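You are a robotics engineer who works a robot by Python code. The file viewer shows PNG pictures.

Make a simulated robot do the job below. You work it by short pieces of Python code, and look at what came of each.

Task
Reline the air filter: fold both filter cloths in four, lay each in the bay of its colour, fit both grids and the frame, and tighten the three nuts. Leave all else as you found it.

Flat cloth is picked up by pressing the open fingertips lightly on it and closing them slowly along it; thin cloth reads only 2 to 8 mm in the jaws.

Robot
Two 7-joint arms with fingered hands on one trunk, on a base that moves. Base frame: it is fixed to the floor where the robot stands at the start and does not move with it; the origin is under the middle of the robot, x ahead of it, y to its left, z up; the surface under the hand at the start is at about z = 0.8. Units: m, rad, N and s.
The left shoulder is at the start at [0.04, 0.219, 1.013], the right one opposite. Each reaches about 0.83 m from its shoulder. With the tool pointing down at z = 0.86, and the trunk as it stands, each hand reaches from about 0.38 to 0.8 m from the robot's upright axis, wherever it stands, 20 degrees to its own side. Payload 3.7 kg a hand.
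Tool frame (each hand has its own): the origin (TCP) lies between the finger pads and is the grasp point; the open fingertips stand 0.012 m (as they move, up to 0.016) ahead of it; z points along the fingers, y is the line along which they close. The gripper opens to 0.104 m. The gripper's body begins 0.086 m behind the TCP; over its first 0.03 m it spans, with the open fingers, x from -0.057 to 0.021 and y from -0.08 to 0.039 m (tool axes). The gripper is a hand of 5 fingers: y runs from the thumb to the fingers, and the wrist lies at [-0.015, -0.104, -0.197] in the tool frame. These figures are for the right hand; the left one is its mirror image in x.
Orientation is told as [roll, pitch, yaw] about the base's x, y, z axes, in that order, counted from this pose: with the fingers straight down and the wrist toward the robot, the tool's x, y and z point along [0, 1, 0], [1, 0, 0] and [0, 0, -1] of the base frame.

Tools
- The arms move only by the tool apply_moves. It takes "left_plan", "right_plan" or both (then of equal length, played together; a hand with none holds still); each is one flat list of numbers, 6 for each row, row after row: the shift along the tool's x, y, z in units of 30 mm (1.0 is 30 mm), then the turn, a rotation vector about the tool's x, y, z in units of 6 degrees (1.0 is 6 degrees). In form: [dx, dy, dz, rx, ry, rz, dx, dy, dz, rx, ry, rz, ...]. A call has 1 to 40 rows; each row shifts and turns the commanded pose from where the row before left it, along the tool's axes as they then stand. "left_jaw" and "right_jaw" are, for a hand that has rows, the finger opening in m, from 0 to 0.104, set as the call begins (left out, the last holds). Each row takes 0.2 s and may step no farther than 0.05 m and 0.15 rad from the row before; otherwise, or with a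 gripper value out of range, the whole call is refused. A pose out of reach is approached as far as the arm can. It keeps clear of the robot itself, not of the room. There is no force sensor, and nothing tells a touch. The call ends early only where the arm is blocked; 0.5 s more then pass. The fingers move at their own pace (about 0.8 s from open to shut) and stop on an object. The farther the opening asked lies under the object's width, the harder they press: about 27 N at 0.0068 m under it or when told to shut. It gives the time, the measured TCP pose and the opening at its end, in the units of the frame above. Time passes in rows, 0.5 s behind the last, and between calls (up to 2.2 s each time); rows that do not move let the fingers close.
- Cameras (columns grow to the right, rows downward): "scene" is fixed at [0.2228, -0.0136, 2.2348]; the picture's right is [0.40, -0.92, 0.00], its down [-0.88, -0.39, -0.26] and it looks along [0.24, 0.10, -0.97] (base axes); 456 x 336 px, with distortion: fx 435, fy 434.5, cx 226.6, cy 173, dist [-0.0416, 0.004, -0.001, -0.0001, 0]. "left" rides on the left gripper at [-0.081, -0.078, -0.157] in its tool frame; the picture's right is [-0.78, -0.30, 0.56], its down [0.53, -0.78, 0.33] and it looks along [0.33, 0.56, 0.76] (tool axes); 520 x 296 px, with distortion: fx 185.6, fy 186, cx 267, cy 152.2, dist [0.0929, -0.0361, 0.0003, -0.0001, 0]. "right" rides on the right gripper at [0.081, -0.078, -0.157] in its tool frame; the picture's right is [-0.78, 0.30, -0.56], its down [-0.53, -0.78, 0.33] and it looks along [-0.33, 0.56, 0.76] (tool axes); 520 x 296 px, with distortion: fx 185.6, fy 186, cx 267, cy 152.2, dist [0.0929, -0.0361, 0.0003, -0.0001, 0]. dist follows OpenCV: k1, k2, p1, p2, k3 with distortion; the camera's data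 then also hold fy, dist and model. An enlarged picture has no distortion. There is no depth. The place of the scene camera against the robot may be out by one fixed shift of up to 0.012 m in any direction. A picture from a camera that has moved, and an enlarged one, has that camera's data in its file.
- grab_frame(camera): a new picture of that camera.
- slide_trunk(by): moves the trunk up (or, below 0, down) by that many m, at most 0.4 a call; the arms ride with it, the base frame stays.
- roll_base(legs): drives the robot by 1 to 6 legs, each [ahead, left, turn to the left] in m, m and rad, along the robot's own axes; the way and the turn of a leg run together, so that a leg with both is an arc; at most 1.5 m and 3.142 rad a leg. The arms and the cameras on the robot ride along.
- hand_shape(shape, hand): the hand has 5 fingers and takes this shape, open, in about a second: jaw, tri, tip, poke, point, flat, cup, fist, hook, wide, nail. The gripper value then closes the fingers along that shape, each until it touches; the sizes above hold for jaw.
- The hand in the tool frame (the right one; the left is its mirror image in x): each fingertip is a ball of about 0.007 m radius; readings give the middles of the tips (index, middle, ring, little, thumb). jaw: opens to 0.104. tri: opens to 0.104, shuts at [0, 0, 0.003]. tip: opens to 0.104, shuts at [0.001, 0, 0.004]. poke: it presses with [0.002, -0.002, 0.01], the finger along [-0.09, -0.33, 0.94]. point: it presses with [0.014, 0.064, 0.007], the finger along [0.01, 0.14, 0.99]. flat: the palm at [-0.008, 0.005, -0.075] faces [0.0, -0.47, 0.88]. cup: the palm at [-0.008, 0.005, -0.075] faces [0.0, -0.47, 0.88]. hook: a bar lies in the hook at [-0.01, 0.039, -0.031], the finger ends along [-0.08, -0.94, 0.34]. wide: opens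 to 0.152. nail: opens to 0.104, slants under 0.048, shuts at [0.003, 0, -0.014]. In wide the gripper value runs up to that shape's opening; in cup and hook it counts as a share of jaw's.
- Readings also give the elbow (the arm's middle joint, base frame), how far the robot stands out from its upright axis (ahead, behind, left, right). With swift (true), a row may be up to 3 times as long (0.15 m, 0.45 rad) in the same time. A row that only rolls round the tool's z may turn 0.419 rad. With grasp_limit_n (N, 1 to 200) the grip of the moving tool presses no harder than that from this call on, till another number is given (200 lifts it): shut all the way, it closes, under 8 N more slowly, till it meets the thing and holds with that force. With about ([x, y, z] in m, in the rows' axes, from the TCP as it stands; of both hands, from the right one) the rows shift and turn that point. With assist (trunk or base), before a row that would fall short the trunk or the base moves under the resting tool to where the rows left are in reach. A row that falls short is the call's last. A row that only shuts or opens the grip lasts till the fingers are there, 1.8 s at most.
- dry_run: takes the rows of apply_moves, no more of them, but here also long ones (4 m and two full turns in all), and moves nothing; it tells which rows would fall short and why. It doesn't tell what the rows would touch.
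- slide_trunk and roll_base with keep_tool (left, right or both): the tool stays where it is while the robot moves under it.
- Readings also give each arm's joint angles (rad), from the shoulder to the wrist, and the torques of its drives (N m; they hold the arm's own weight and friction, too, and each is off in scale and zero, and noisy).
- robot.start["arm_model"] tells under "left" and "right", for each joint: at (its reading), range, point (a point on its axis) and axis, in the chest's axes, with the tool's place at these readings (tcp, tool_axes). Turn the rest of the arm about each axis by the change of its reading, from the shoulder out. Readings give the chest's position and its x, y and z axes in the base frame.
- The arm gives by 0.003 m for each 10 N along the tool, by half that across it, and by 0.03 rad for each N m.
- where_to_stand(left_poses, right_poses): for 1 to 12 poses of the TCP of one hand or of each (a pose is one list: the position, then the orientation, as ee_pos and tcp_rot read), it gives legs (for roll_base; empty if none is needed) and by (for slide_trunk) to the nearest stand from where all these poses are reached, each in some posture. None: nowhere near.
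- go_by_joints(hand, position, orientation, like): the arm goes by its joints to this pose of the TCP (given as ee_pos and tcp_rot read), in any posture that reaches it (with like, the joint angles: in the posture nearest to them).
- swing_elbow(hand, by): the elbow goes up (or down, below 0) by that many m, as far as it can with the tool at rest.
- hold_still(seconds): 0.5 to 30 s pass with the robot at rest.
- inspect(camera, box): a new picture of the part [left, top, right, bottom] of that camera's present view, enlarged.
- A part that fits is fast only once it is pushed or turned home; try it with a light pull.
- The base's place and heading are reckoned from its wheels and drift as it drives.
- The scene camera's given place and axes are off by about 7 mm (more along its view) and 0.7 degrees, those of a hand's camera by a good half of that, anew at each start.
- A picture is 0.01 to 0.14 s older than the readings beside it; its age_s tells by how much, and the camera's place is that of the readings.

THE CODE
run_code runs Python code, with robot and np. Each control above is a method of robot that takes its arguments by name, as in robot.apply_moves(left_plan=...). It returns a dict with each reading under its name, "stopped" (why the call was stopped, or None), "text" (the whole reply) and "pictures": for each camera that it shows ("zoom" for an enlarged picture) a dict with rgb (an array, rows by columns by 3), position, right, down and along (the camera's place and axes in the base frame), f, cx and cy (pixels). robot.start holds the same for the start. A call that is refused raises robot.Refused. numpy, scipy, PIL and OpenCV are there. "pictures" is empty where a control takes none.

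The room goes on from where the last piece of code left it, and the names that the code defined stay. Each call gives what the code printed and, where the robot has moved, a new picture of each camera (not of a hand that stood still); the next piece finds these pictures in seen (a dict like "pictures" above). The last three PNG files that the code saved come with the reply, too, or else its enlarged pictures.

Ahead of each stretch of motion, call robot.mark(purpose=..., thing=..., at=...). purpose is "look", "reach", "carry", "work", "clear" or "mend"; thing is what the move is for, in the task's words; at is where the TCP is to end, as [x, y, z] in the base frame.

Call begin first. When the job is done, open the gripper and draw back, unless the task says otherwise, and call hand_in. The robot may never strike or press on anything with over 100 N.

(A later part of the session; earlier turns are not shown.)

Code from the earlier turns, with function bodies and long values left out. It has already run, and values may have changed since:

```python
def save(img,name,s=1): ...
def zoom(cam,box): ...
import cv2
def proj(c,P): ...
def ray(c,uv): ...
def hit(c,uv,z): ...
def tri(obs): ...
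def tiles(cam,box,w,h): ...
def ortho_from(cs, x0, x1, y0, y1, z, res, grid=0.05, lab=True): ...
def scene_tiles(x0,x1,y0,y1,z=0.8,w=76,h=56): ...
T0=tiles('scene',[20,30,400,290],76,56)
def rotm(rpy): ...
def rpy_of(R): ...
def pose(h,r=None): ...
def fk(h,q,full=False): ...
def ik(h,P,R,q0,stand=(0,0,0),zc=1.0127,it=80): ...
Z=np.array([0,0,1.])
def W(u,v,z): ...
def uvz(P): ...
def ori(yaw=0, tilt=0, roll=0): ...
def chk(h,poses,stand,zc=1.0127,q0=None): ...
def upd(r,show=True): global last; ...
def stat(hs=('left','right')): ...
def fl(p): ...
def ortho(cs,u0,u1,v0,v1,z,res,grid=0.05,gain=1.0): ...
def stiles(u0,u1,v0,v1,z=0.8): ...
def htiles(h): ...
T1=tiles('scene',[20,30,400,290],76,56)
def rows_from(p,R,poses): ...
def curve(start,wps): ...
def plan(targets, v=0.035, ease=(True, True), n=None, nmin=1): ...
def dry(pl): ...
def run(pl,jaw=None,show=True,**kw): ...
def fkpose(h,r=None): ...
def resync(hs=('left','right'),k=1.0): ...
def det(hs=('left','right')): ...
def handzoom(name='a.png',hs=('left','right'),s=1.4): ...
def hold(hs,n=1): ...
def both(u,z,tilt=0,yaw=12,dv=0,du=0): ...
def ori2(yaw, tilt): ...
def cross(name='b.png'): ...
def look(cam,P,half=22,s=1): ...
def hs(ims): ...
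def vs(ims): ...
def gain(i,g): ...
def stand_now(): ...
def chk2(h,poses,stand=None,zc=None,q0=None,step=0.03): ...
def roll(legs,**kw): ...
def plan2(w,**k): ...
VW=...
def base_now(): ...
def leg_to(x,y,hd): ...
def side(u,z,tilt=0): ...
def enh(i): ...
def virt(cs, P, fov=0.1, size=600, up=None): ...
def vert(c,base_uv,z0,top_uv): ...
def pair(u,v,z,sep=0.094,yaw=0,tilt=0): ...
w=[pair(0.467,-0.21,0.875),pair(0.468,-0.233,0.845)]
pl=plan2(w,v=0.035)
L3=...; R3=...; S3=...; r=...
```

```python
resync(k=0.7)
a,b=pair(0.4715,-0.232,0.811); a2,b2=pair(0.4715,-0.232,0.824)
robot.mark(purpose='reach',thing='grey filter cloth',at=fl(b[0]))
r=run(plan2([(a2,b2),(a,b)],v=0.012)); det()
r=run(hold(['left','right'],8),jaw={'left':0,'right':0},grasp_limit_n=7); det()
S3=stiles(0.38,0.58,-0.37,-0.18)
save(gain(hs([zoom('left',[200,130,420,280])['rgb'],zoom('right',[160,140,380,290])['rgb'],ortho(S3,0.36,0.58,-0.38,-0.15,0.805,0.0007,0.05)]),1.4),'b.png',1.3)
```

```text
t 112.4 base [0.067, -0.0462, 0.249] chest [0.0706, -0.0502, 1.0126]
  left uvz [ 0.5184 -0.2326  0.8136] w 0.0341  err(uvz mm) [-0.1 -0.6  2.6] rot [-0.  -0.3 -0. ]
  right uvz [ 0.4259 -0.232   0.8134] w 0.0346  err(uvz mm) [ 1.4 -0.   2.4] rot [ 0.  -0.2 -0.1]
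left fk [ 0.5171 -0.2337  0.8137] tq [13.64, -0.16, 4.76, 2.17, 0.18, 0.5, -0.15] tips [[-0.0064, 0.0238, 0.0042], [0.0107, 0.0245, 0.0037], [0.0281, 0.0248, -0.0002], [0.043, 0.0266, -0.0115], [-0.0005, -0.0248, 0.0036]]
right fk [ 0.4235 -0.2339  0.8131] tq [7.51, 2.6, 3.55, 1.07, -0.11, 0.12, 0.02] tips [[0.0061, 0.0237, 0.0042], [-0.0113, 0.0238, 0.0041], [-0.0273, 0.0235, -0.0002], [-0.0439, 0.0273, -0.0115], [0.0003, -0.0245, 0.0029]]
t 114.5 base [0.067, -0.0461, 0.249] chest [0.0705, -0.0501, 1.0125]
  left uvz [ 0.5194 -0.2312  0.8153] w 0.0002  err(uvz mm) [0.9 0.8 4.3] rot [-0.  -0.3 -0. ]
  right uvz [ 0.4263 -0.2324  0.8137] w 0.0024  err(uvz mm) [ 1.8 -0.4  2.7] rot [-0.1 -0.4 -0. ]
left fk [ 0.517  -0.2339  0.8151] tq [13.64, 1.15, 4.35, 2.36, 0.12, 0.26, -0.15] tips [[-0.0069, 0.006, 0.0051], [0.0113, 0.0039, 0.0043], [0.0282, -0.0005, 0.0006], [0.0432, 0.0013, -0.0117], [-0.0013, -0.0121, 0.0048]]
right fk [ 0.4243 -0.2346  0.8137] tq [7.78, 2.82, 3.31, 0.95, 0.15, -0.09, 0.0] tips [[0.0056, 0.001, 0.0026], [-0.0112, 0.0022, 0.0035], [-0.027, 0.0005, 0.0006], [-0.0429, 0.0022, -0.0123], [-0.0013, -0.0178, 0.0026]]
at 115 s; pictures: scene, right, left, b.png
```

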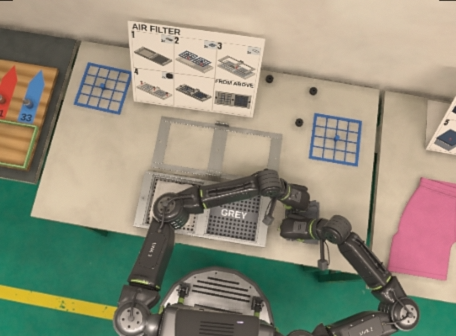

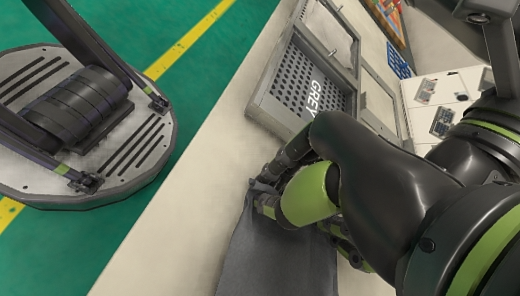

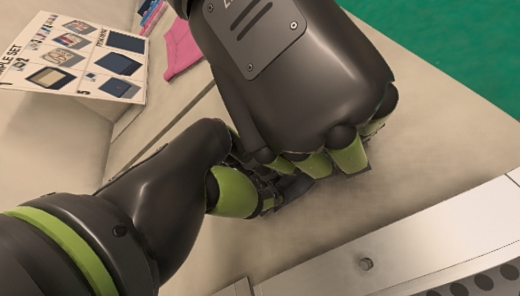

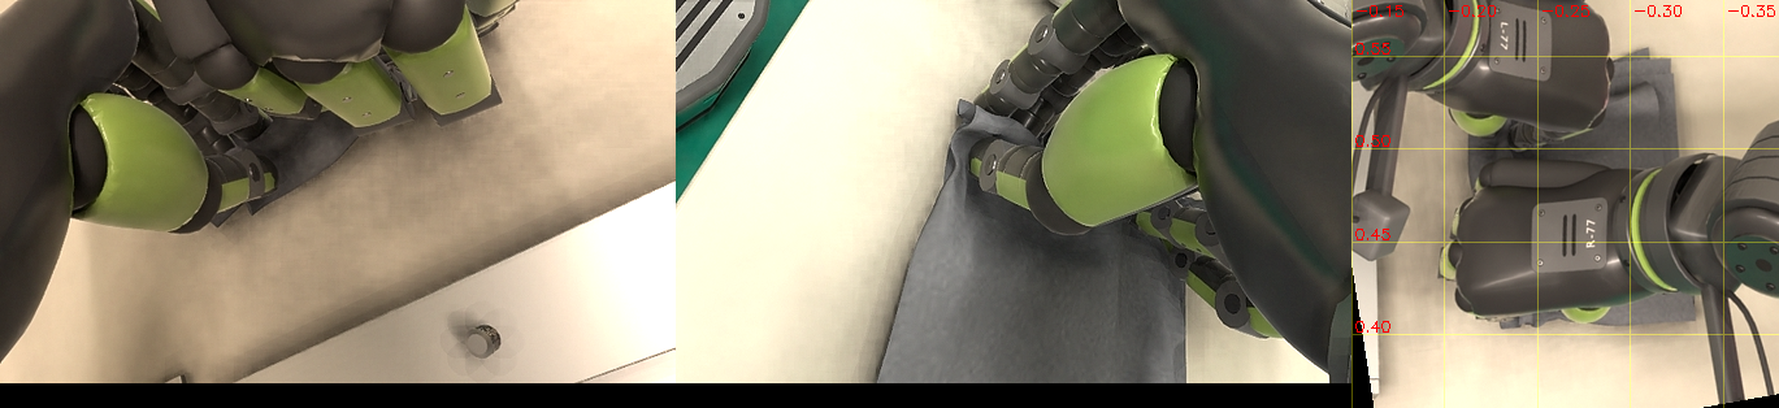

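```python
w=[pair(0.4705,-0.228,0.85),pair(0.466,-0.205,0.893,yaw=0.5),pair(0.462,-0.17,0.903,yaw=1.5),pair(0.461,-0.12,0.89,yaw=1.5,tilt=-4),pair(0.460,-0.075,0.868,yaw=1.5,tilt=-9)]
pl=plan2(w,v=0.024); r=dry(pl); print(len(pl['left']))
if 'every row is in reach' in r['text']:
    robot.mark(purpose='carry',thing='grey filter cloth',at=fl(w[-1][1][0]))
    r=run(pl,jaw={'left':0,'right':0},grasp_limit_n=15)
    R3=htiles('right'); L3=htiles('left'); VW['L13']=(L3,'left',5); VW['R13']=(R3,'right',5)
    save(hs([ortho(c,0.35,0.58,-0.2,0.09,0.8215,0.0004,0.02,1.3) for c in (L3,R3)]),'a.png')
```

```text
every row is in reach
left fingertips at the last pose, as now bent (base frame): [[0.504, 0.04, 0.865], [0.522, 0.046, 0.865], [0.537, 0.055, 0.868], [0.551, 0.06, 0.881], [0.506, 0.057, 0.863]]
right fingertips at the last pose, as now bent (base frame): [[0.415, 0.021, 0.864], [0.43, 0.025, 0.864], [0.445, 0.03, 0.866], [0.46, 0.037, 0.878], [0.425, 0.005, 0.867]]
12
t 118.3 base [0.067, -0.0462, 0.249] chest [0.0729, -0.0471, 1.0149]
  left uvz [ 0.5073 -0.072   0.8686] w 0.0002  err(uvz mm) [0.3 1.8 0.6] rot [ 0.3 -0.1  0.2]
  right uvz [ 0.4128 -0.0773  0.8673] w 0.0  err(uvz mm) [-0.2 -1.1 -0.7] rot [-0.3  0.2  0. ]
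at 118 s; pictures: scene, right, left, a.png
```

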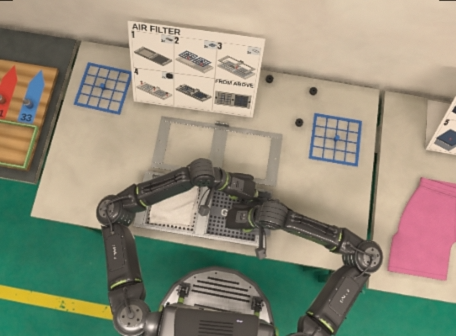

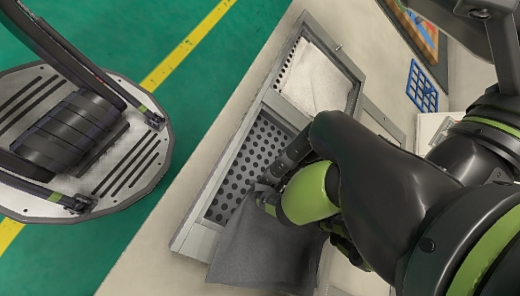

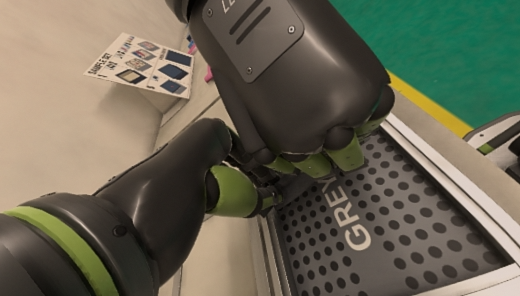

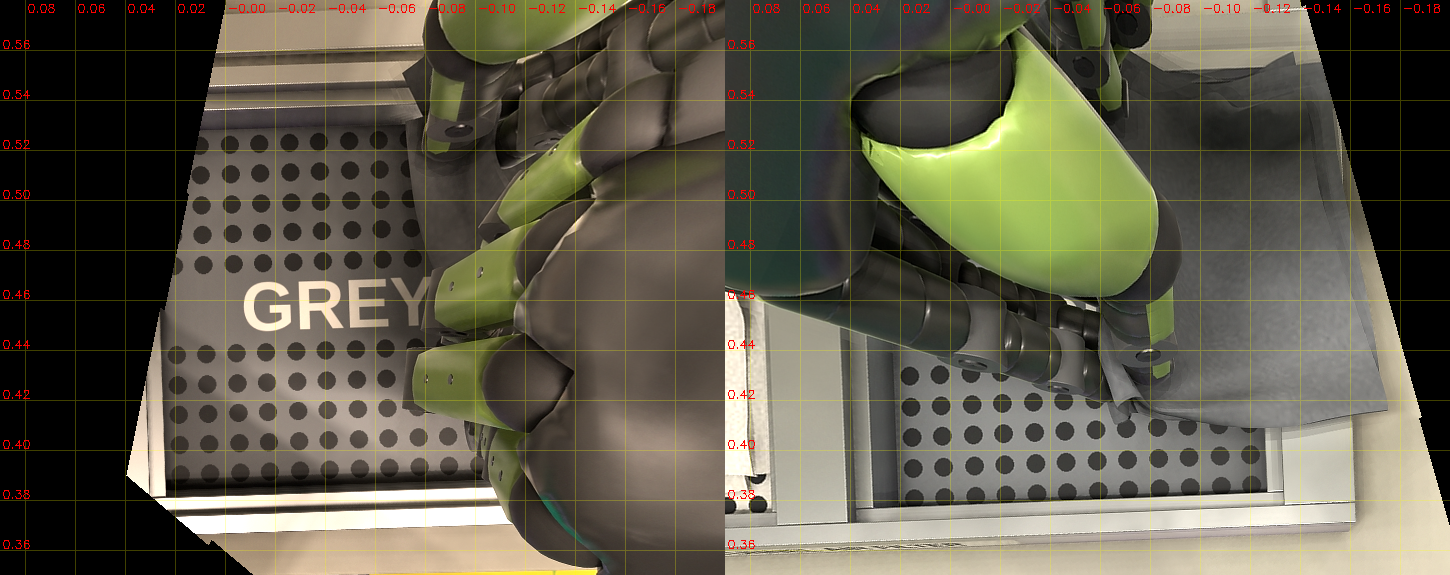

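```python
w=[pair(0.452,-0.045,0.85,yaw=-1.5,tilt=-12),pair(0.451,-0.021,0.836,yaw=-2,tilt=-14)]
robot.mark(purpose='carry',thing='grey filter cloth',at=fl(w[-1][1][0]))
r=run(plan2(w,v=0.016))
R3=htiles('right'); L3=htiles('left'); S3=stiles(0.36,0.56,-0.17,0.06)
save(hs([ortho(c,0.35,0.58,-0.2,0.09,0.81,0.0005,0.02,1.3) for c in (L3,R3,S3)]),'a.png')
```

```text
t 120.3 base [0.067, -0.0462, 0.249] chest [0.071, -0.046, 1.0148]
  left uvz [ 0.4975 -0.0202  0.8368] w 0.0002  err(uvz mm) [-0.5  2.5  0.8] rot [ 0.  -0.2  0.3]
  right uvz [ 0.4046 -0.0189  0.8337] w 0.0  err(uvz mm) [ 0.6  0.5 -2.3] rot [-0.1 -0.1  0.2]
at 120 s; pictures: scene, right, left, a.png
```

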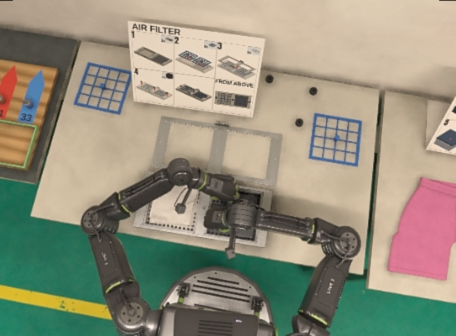

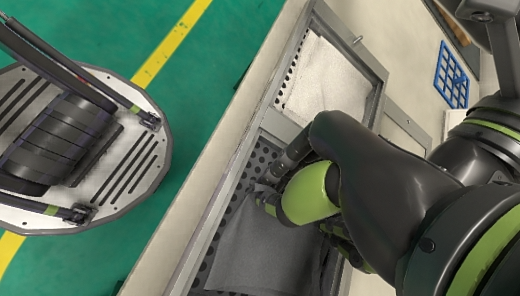

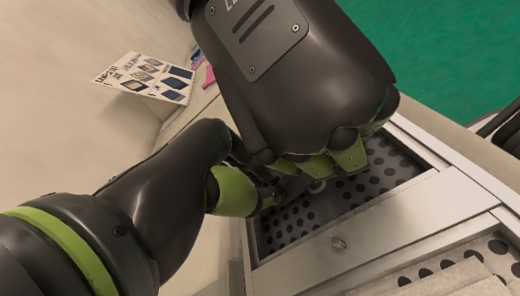

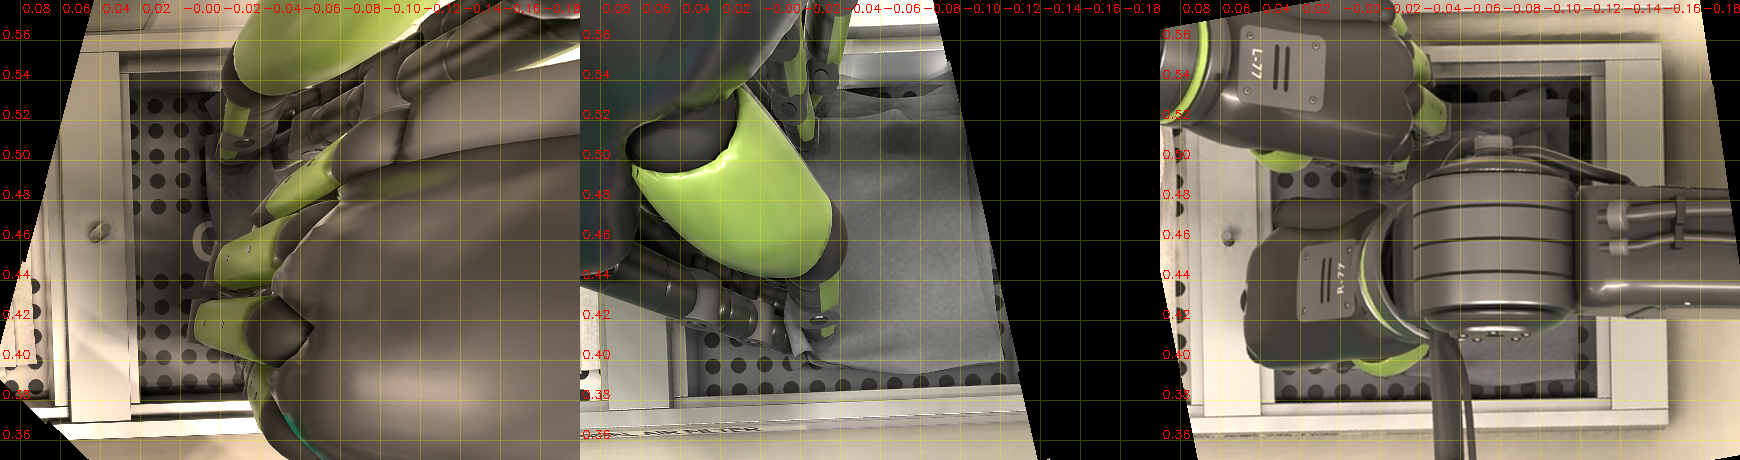

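```python
robot.mark(purpose='clear',thing='grey filter cloth',at=fl(W(0.5,-0.2,0.92)))
r=run(hold(['left','right'],1),jaw={'left':0.032,'right':0.032},grasp_limit_n=200,show=False)
a,b=pair(0.451,-0.016,0.872,yaw=-2,tilt=-11)
pl=plan({'left':[a,(W(0.53,0.06,0.915),ori(-60)),(W(0.57,0.14,0.93),ori(-25))],'right':[b,(W(0.46,-0.12,0.915),ori(60)),(W(0.57,-0.24,0.93),ori(25))]},v=0.046)
print(len(pl['left'])); r=dry(pl)
r=run(pl)
R3=htiles('right'); L3=htiles('left'); S3=stiles(0.36,0.56,-0.17,0.28); VW['L14']=(L3,'left',5); VW['R14']=(R3,'right',5)
save(vs([hs([ortho(c,0.35,0.58,-0.2,0.29,0.81,0.0006,0.05,1.3) for c in (L3,R3)]),ortho(S3,0.35,0.58,-0.2,0.29,0.81,0.0004,0.05,1.3)]),'a.png')
```

```text
13
every row is in reach
left fingertips at the last pose, as now bent (base frame): [[0.542, 0.26, 0.927], [0.545, 0.277, 0.927], [0.55, 0.293, 0.931], [0.553, 0.308, 0.943], [0.497, 0.275, 0.928]]
right fingertips at the last pose, as now bent (base frame): [[0.625, -0.081, 0.925], [0.636, -0.094, 0.925], [0.646, -0.106, 0.929], [0.657, -0.117, 0.941], [0.592, -0.115, 0.926]]
t 124.5 base [0.067, -0.0462, 0.249] chest [0.0708, -0.0469, 1.0169]
  left uvz [0.5699 0.1401 0.9311] w 0.0332  err(uvz mm) [-0.1  0.1  1.1] rot [-0.1  0.1 -0.2]
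  right uvz [ 0.5696 -0.2407  0.9273] w 0.0315  err(uvz mm) [-0.4 -0.7 -2.7] rot [ 0.2 -0.   0.1]
at 124 s; pictures: scene, right, left, a.png
```

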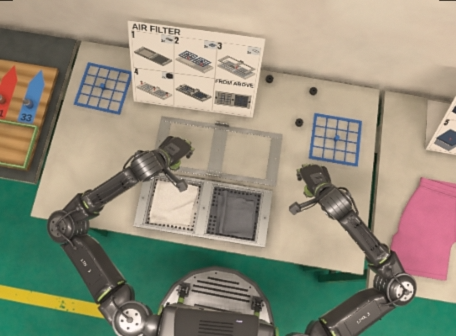

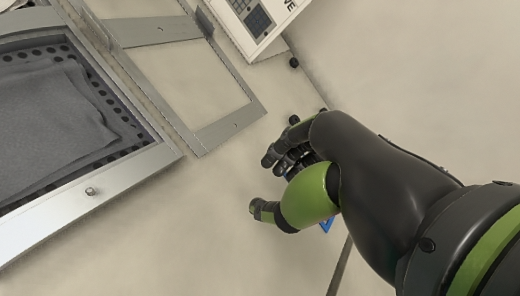

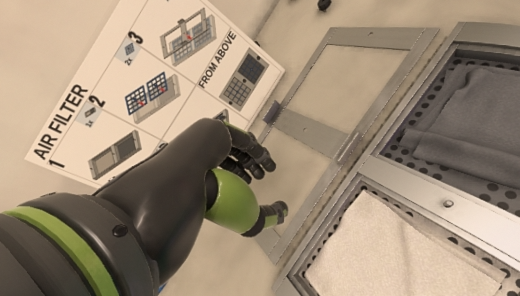

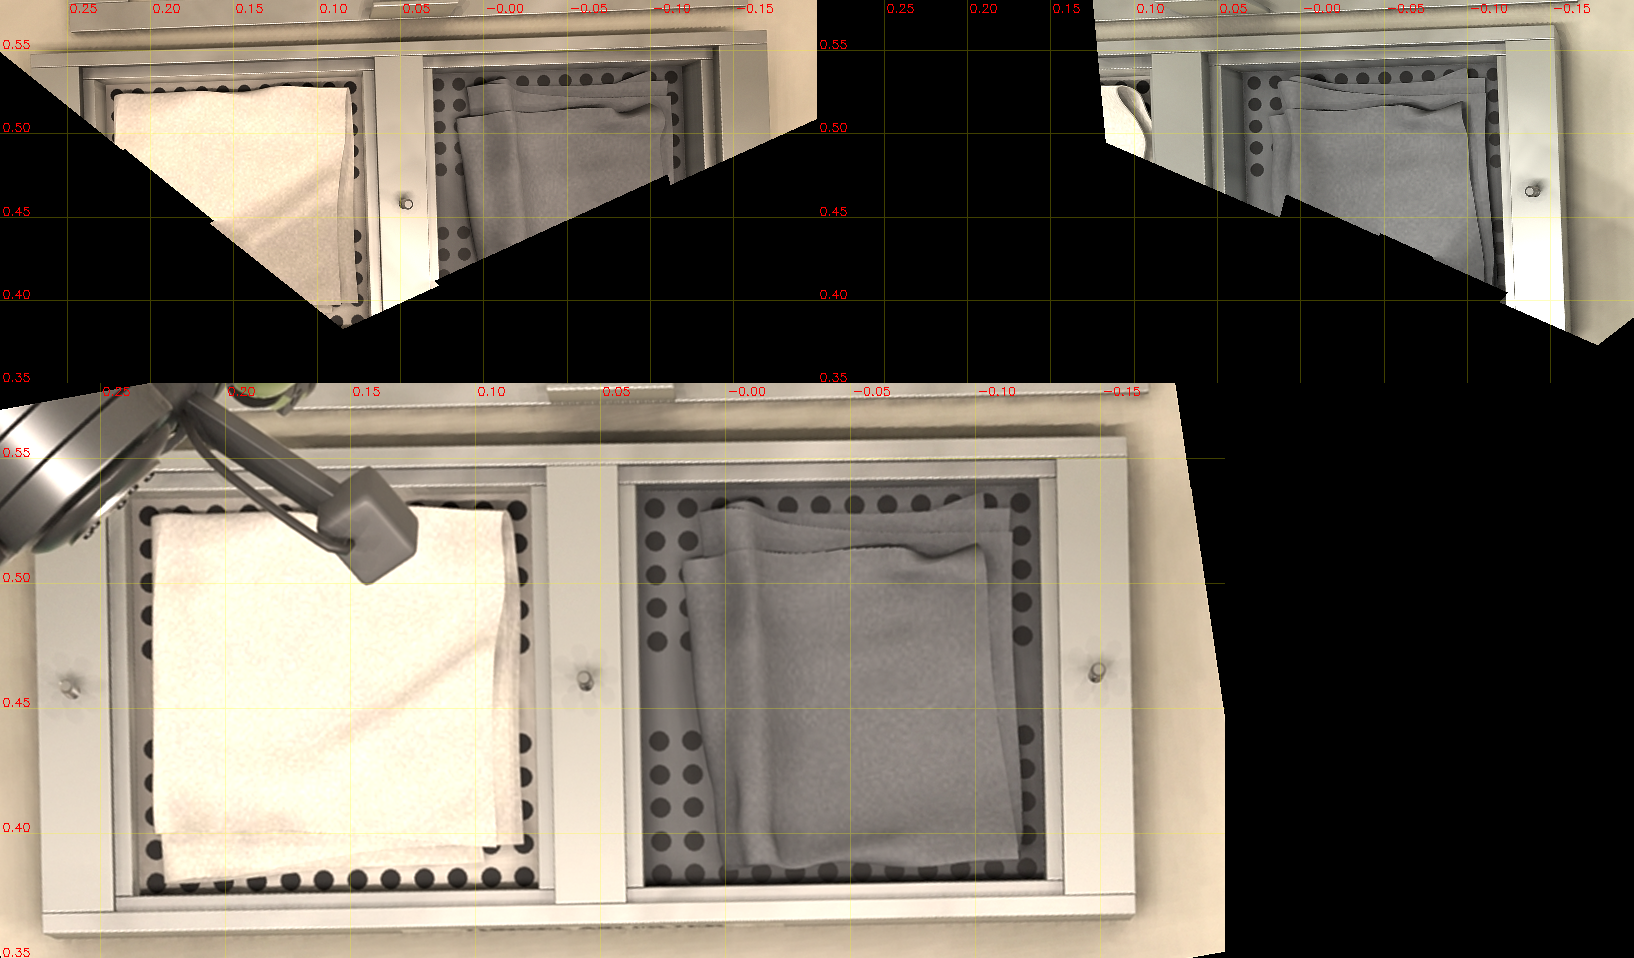

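```python
va=virt(L3,W(0.48,-0.01,0.81),0.16,700); vb=virt(R3,W(0.49,-0.02,0.81),0.16,700)
save(gain(hs([va['rgb'],vb['rgb']]),1.6),'a.png')
z=zoom('scene',[130,255,330,336]); save(z['rgb'],'b.png',2)
print(uvz(va['position']),uvz(vb['position']),uvz([*base_now()[:2],0]))
```

```text
[0.46536038 0.09956591 1.0893    ] [ 0.46342243 -0.20018306  1.0838    ] [ 0.05778667 -0.06223303  0.        ]
at 124 s; pictures: a.png, b.png
```

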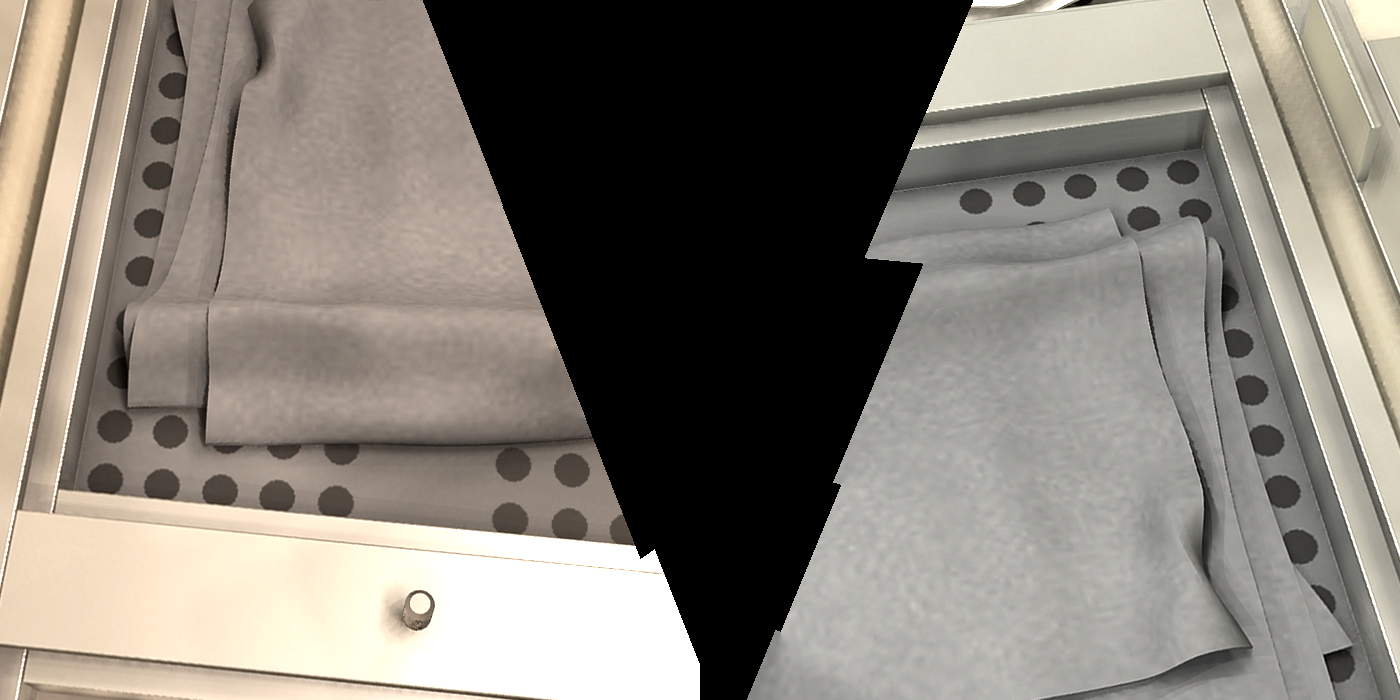

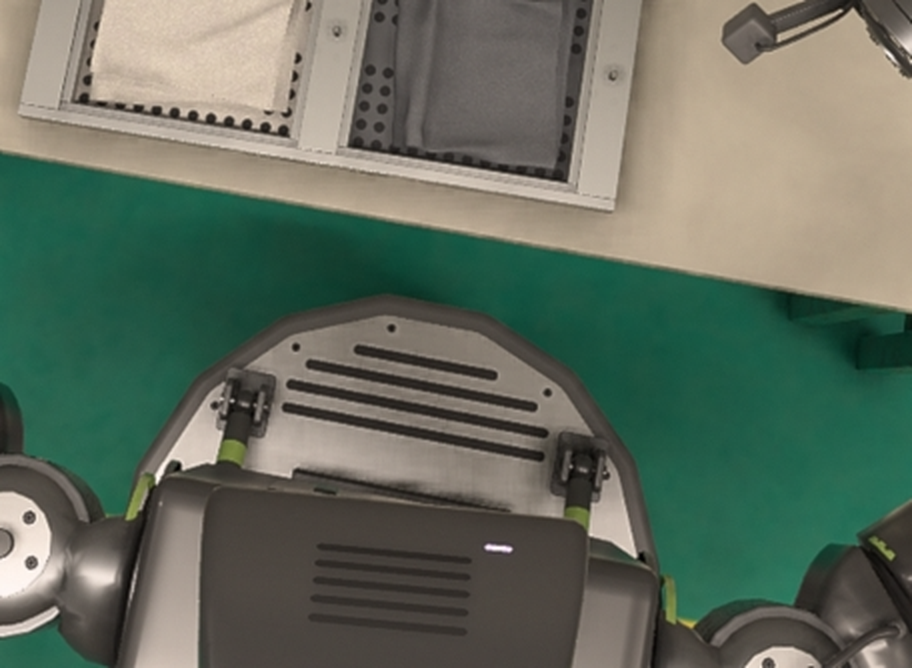

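```python
resync(k=0.6)
g=W(0.44,-0.0135,0.8145)
pl=plan({'right':[(W(0.48,-0.09,0.895),ori(68)),(g+0.035*Z,ori(91)),(g+0.012*Z,ori(92))]},v=0.042); print(len(pl['right']))
robot.mark(purpose='mend',thing='grey filter cloth',at=fl(g))
r=run(pl,jaw={'right':0.019})
r=run(plan({'right':[(g,ori(92))]},v=0.008)); det(['right'])
save(gain(zoom('right',[160,130,380,280])['rgb'],1.5),'b.png',1.6)
```

```text
13
t 127.5 base [0.067, -0.0462, 0.249] chest [0.0702, -0.0458, 1.0166]
  left uvz [0.5704 0.1397 0.9304] w 0.0332  err(uvz mm) [ 0.5 -0.4 -0.3] rot [-0.1 -0.1 -0.2]
  right uvz [ 0.4402 -0.0145  0.8267] w 0.0202  err(uvz mm) [ 0.2 -1.   0.2] rot [-0.4 -0.4  0.2]
t 128.4 base [0.067, -0.0462, 0.249] chest [0.0705, -0.0464, 1.0168]
  left uvz [0.5701 0.1398 0.9306] w 0.0332  err(uvz mm) [ 0.1 -0.3 -0.1] rot [-0.1 -0.1 -0.2]
  right uvz [ 0.4401 -0.0126  0.8201] w 0.0205  err(uvz mm) [0.1 0.9 5.6] rot [-0.1 -0.4 -0.1]
right fk [ 0.4401 -0.0136  0.8214] tq [11.78, -0.99, 3.52, 0.41, -0.12, -0.11, -0.05] tips [[0.0059, 0.0155, 0.0043], [-0.0111, 0.0169, 0.0033], [-0.0275, 0.0172, 0.0], [-0.0431, 0.0204, -0.0119], [0.0004, -0.0186, 0.0031]]
at 129 s; pictures: scene, right, b.png
```

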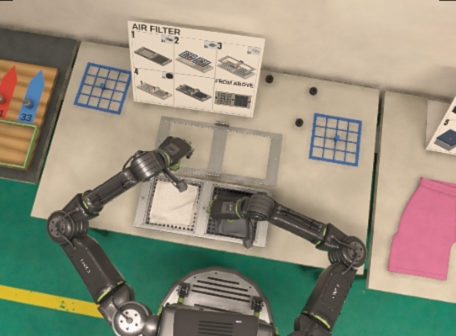

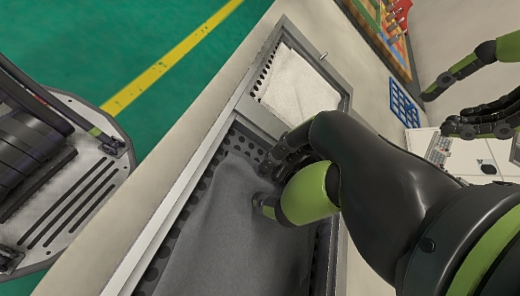

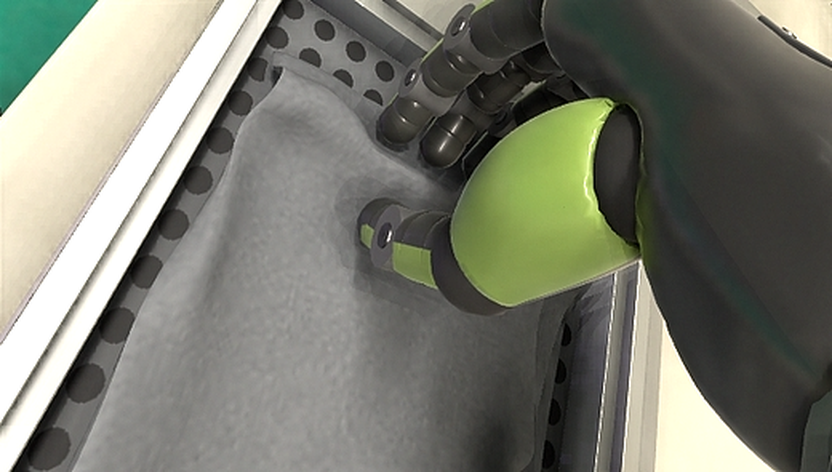

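```python
robot.mark(purpose='mend',thing='grey filter cloth',at=fl(W(0.44,-0.007,0.818)))
r=run(plan({'right':[(W(0.44,-0.006,0.8178),ori(92))]},n=3,ease=(False,False)),jaw={'right':0.038}); det(['right'])
save(gain(zoom('right',[160,130,380,280])['rgb'],1.5),'b.png',1.6)
r=run(plan({'right':[(W(0.44,-0.007,0.85),ori(92)),(W(0.49,-0.11,0.905),ori(60)),(W(0.58,-0.25,0.92),ori(25))]},v=0.046))
R3=htiles('right'); L3=htiles('left'); S3=stiles(0.36,0.56,-0.17,0.28)
save(vs([hs([ortho(c,0.35,0.58,-0.2,0.29,0.81,0.0006,0.05,1.3) for c in (L3,R3)]),ortho(S3,0.35,0.58,-0.2,0.29,0.81,0.0004,0.05,1.3)]),'a.png')
```

```text
t 129.6 base [0.067, -0.0463, 0.249] chest [0.0702, -0.0469, 1.0174]
  left uvz [0.5703 0.1409 0.931 ] w 0.0332  err(uvz mm) [0.4 0.9 0.3] rot [-0.1 -0.1 -0.2]
  right uvz [ 0.4412 -0.0067  0.8207] w 0.0397  err(uvz mm) [ 1.2 -0.7  2.9] rot [ 0.2  0.1 -0.2]
right fk [ 0.4397 -0.0067  0.8234] tq [11.68, -2.0, 4.39, 1.3, 0.04, 0.34, 0.06] tips [[0.0061, 0.0266, 0.004], [-0.0107, 0.0217, 0.0035], [-0.0274, 0.0227, -0.0003], [-0.0425, 0.0254, -0.0124], [0.0011, -0.0251, 0.0022]]
t 133.4 base [0.067, -0.0462, 0.249] chest [0.0716, -0.048, 1.0111]
  left uvz [0.5704 0.141  0.9309] w 0.0332  err(uvz mm) [0.4 1.  0.2] rot [-0.1  0.1 -0.2]
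  right uvz [ 0.5806 -0.25    0.9215] w 0.0394  err(uvz mm) [ 0.6 -0.   1.5] rot [ 0.2 -0.1  0.3]
at 133 s; pictures: scene, right, b.png, a.png
```

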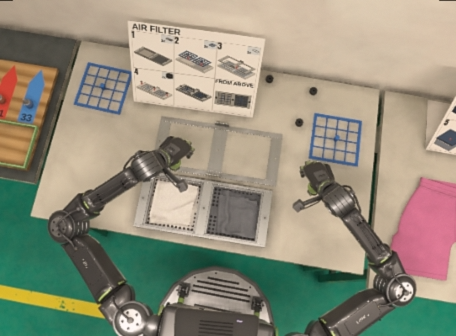

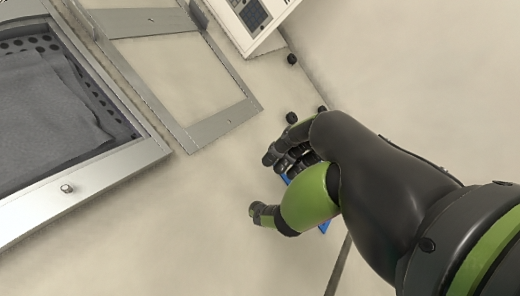

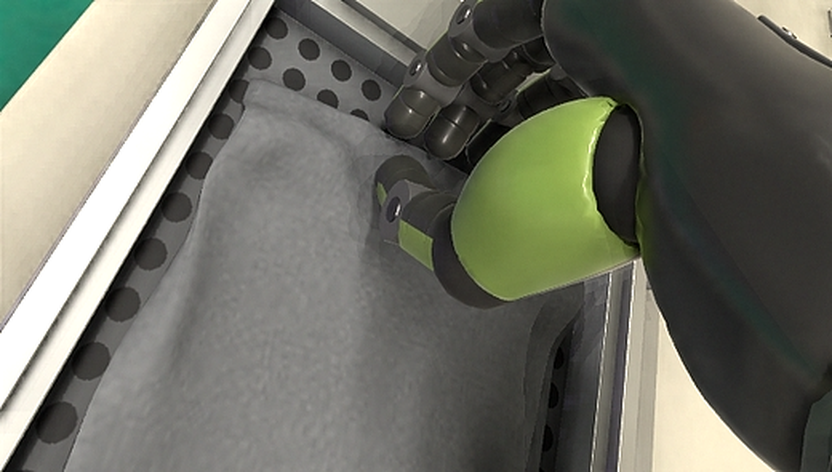

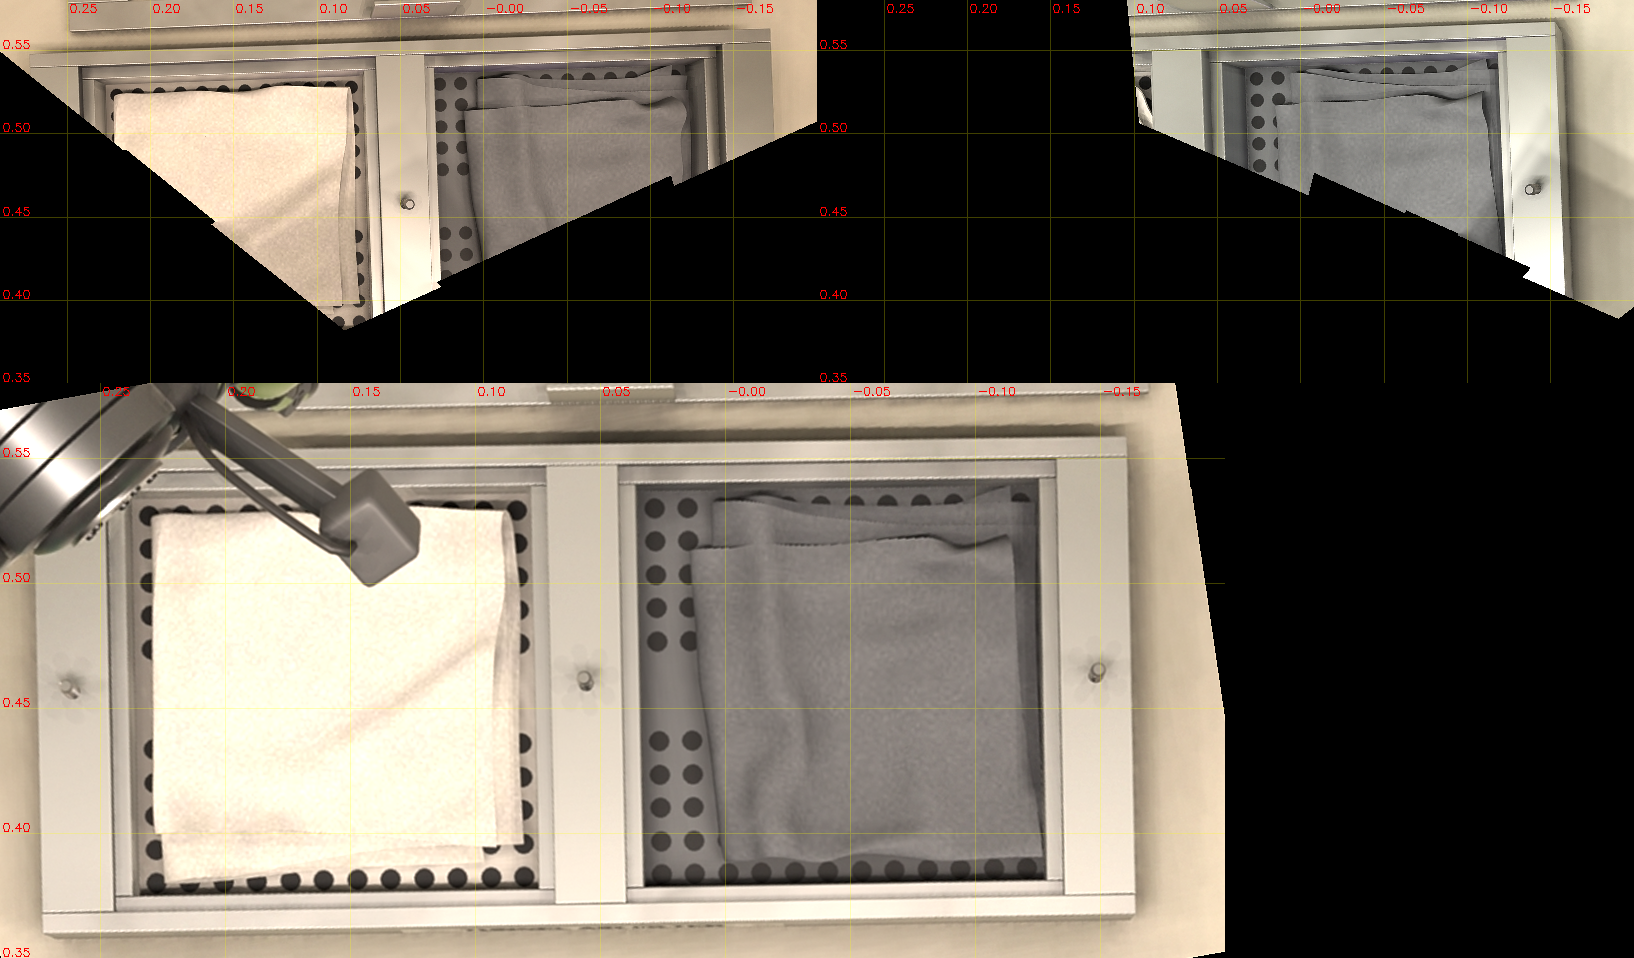

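```python
va=virt(L3,W(0.49,-0.06,0.81),0.2,800); vb=virt(R3,W(0.49,-0.06,0.81),0.2,800)
save(gain(hs([va['rgb'],vb['rgb']]),1.6),'a.png')
save(gain(ortho(S3,0.37,0.56,-0.15,0.05,0.81,0.00025,0),1.6),'c.png')
z=zoom('scene',[130,255,330,336])
for zz in (0.9,1.0,1.1,1.15): print(zz,uvz(hit(z,(190,246),zz))-uvz([*base_now()[:2],0]))
save(hs([virt(VW['R10'][0],W(0.15,0.0,0.9),0.6,700)['rgb'],virt(VW['R12'][0],W(0.1,-0.1,0.5),1.0,700)['rgb']]),'b.png')
```

```text
0.9 [0.09438903 0.02656854 0.9       ]
1.0 [0.09894989 0.02442317 1.        ]
1.1 [0.10351074 0.0222778  1.1       ]
1.15 [0.10579117 0.02120511 1.15      ]
at 133 s; pictures: a.png, c.png, b.png
```

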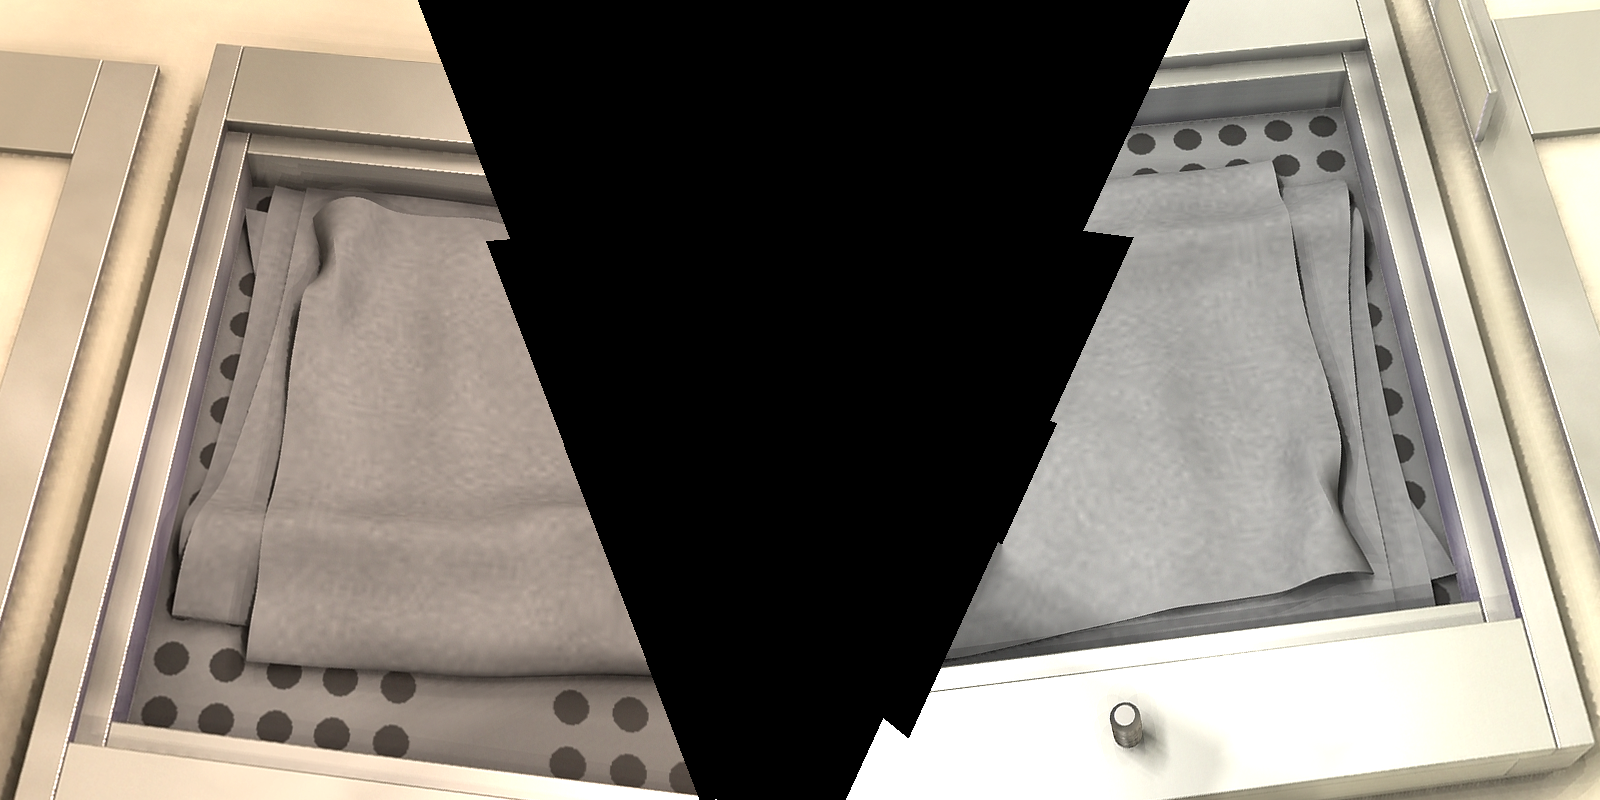

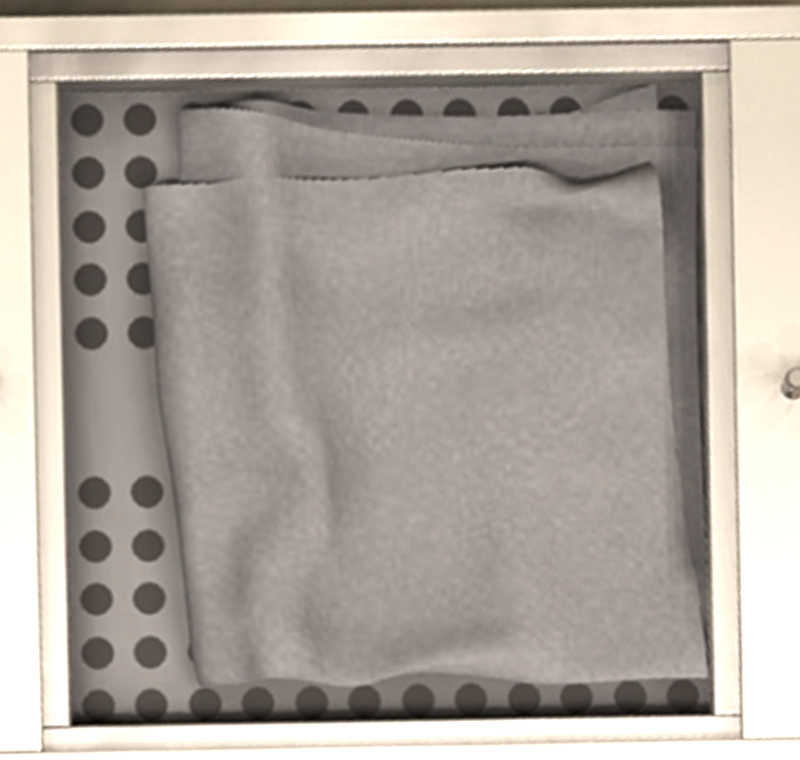

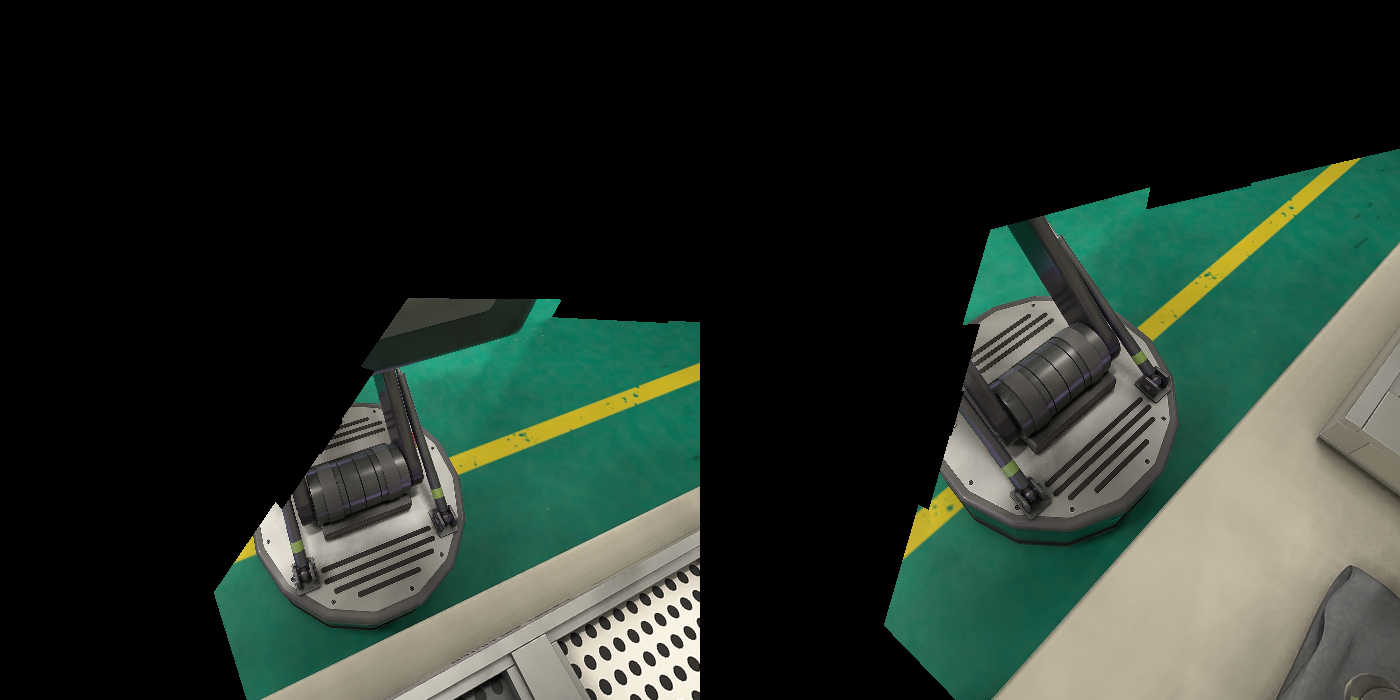

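```python
VW['L15']=(L3,'left',5); VW['R15']=(R3,'right',5)
def blobs(cs,u0,u1,v0,v1,z,res=0.0003,dia=0.008,thr=0.72,circ=0.86):
    img=ortho(cs,u0,u1,v0,v1,z,res,0); g=cv2.GaussianBlur(img.astype(np.float32).mean(2),(0,0),1.0)
    k=int(dia/res*1.35)|1
    bg=cv2.morphologyEx(g,cv2.MORPH_CLOSE,cv2.getStructuringElement(cv2.MORPH_ELLIPSE,(k,k)))
    m=((g<bg*thr)&(bg>15)).astype(np.uint8)
    cn,_=cv2.findContours(m,cv2.RETR_EXTERNAL,cv2.CHAIN_APPROX_NONE); out=[]
    A0=np.pi*(dia/2/res)**2
    for c in cn:
        A=cv2.contourArea(c)
        if not 0.7*A0<A<1.35*A0: continue
        (x,y),rr=cv2.minEnclosingCircle(c)
        if A/(np.pi*rr*rr)<circ: continue
        M=cv2.moments(c); out.append((u1-M['m01']/M['m00']*res,v1-M['m10']/M['m00']*res))
    return np.array(out).reshape(-1,2),img
DOT={}
for n,(cs,h,s) in VW.items():
    d,img=blobs(cs,0.35,0.57,-0.17,0.27,0.803); DOT[n]=d; print(n,s,len(d),end='; ')
PITCH=0.16/12
def dotgrid(tu,tv,ty,pitch=PITCH,sp=0.204):
    out=[]
    for b in (-0.5,0.5):
        for i in range(12):
            if i in (5,6): continue
            for j in range(12): out.append(((i-5.5)*pitch,b*sp+(j-5.5)*pitch))
    out=np.array(out); c,s=np.cos(ty),np.sin(ty)
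    return np.c_[tu+c*out[:,0]-s*out[:,1],tv+s*out[:,0]+c*out[:,1]]
from scipy.spatial import cKDTree
ASSOC={}
for n,d in DOT.items():
    if len(d)<6: continue
    best=[]
    for ty in np.radians([0.5,1,1.5,2,2.5]):
        T=cKDTree(dotgrid(0.46,0.05,ty))
        for du in np.arange(-0.012,0.0121,0.001):
            for dv in np.arange(-0.012,0.0121,0.001):
                e,ix=T.query(d-[du,dv]); best.append((np.minimum(e,0.004).mean()+0.02*np.hypot(du,dv),du,dv,ty))
    b=min(best); e,ix=cKDTree(dotgrid(0.46,0.05,b[3])).query(d-[b[1],b[2]])
    ASSOC[n]=(d[e<0.0035],ix[e<0.0035]); print('\n',n,VW[n][2],len(d),(e<0.0035).sum(),np.round([b[1],b[2],np.degrees(b[3]),np.median(e)],4),end='')
```

```text
L0 0 163; R0 0 85; L1 1 146; R1 1 0; L2 1 26; R2 1 0; R4 1 116; R5 2 112; L5 2 4; L6 2 25; R6 2 0; L7 3 0; R7 3 39; L8 3 0; R8 3 33; L9 3 0; R9 3 3; L10 4 53; R10 4 123; L11 4 62; R11 4 22; L12 5 5; R12 5 59; L13 5 66; R13 5 27; L14 5 4; R14 5 7; L15 5 3; R15 5 6; 
 L0 0 163 92 [-0.001  -0.008   0.5     0.0016]
 R0 0 85 85 [ 1.0e-03 -7.0e-03  1.5e+00  6.0e-04]
 L1 1 146 84 [-0.001  -0.004   1.      0.0016]
 L2 1 26 26 [ 1.0e-03 -6.0e-03  1.5e+00  8.0e-04]
 R4 1 116 116 [-5.0e-03  6.0e-03  1.5e+00  8.0e-04]
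 R5 2 112 104 [-5.0e-03  3.0e-03  1.5e+00  4.0e-04]
 L6 2 25 25 [-2.e-03 -5.e-03  1.e+00  7.e-04]
 R7 3 39 39 [ 0.e+00 -5.e-03  2.e+00  1.e-04]
 R8 3 33 33 [-2.0e-03  9.0e-03  1.5e+00  3.0e-04]
 L10 4 53 53 [-2.e-03 -4.e-03  2.e+00  8.e-04]
 R10 4 123 123 [-2.0e-03  5.0e-03  2.5e+00  1.2e-03]
 L11 4 62 62 [-3.0e-03 -5.0e-03  2.0e+00  1.2e-03]
 R11 4 22 22 [-3.e-03  2.e-03  2.e+00  3.e-04]
 R12 5 59 59 [-2.0e-03  1.2e-02  2.0e+00  3.0e-04]
 L13 5 66 66 [-2.e-03 -1.e-03  2.e+00  1.e-03]
 R13 5 27 27 [-3.0e-03  9.0e-03  2.5e+00  5.0e-04]
 R14 5 7 7 [-2.e-03  1.e-02  2.e+00  2.e-04]
 R15 5 6 6 [0.e+00 9.e-03 2.e+00 2.e-04]
at 133 s; pictures: none, as the robot has not moved
```

```python
ZD=0.808
for n,(cs,h,s) in VW.items(): DOT[n]=blobs(cs,0.35,0.57,-0.17,0.27,ZD)[0]
d=DOT['L0']; c,s=np.cos(np.radians(1.2)),np.sin(np.radians(1.2))
vv=np.sort(-s*(d[:,0]-0.46)+c*d[:,1]); print(np.round([g.mean() for g in np.split(vv,np.where(np.diff(vv)>0.005)[0]+1)],4))
d=DOT['L1']; vv=np.sort(-s*(d[:,0]-0.46)+c*d[:,1]); print(np.round([g.mean() for g in np.split(vv,np.where(np.diff(vv)>0.005)[0]+1)],4))
d=blobs(T1,0.35,0.57,-0.17,0.27,ZD)[0]; vv=np.sort(-s*(d[:,0]-0.46)+c*d[:,1]); print(np.round([g.mean() for g in np.split(vv,np.where(np.diff(vv)>0.005)[0]+1)],4))
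d=blobs(T0,0.35,0.57,-0.17,0.27,ZD)[0]; vv=np.sort(-s*(d[:,0]-0.46)+c*d[:,1]); print(np.round([g.mean() for g in np.split(vv,np.where(np.diff(vv)>0.005)[0]+1)],4))
```

```text
[-0.1303 -0.1175 -0.1043 -0.0915 -0.0784 -0.0656 -0.0526 -0.0398 -0.0267
 -0.0139 -0.0008  0.0651  0.078   0.0911  0.1038  0.1169  0.1296  0.1426
  0.1554  0.1685  0.1813  0.1943  0.2071]
[-1.294e-01 -1.166e-01 -1.035e-01 -9.070e-02 -7.760e-02 -6.480e-02
 -5.170e-02 -3.890e-02 -2.580e-02 -1.300e-02  1.000e-04  1.290e-02
  7.900e-02  9.210e-02  1.048e-01  1.179e-01  1.307e-01  1.437e-01
  1.565e-01  1.695e-01  1.823e-01  1.954e-01  2.081e-01]
[-6.620e-02 -5.310e-02 -3.960e-02 -2.640e-02 -1.290e-02  2.000e-04
  1.380e-02  2.730e-02  8.200e-02  9.530e-02  1.089e-01  1.221e-01
  1.357e-01  1.489e-01  1.625e-01  1.757e-01  1.893e-01  2.026e-01
  2.162e-01  2.295e-01]
[-0.1195 -0.1062 -0.0927 -0.0796 -0.0661 -0.053  -0.0395 -0.0263 -0.0128
  0.0003  0.0138  0.0274  0.082   0.0953  0.1089  0.1221  0.1357  0.1489
  0.1625  0.1758  0.1893  0.2026  0.2162  0.2295]
at 133 s; pictures: none, as the robot has not moved
```

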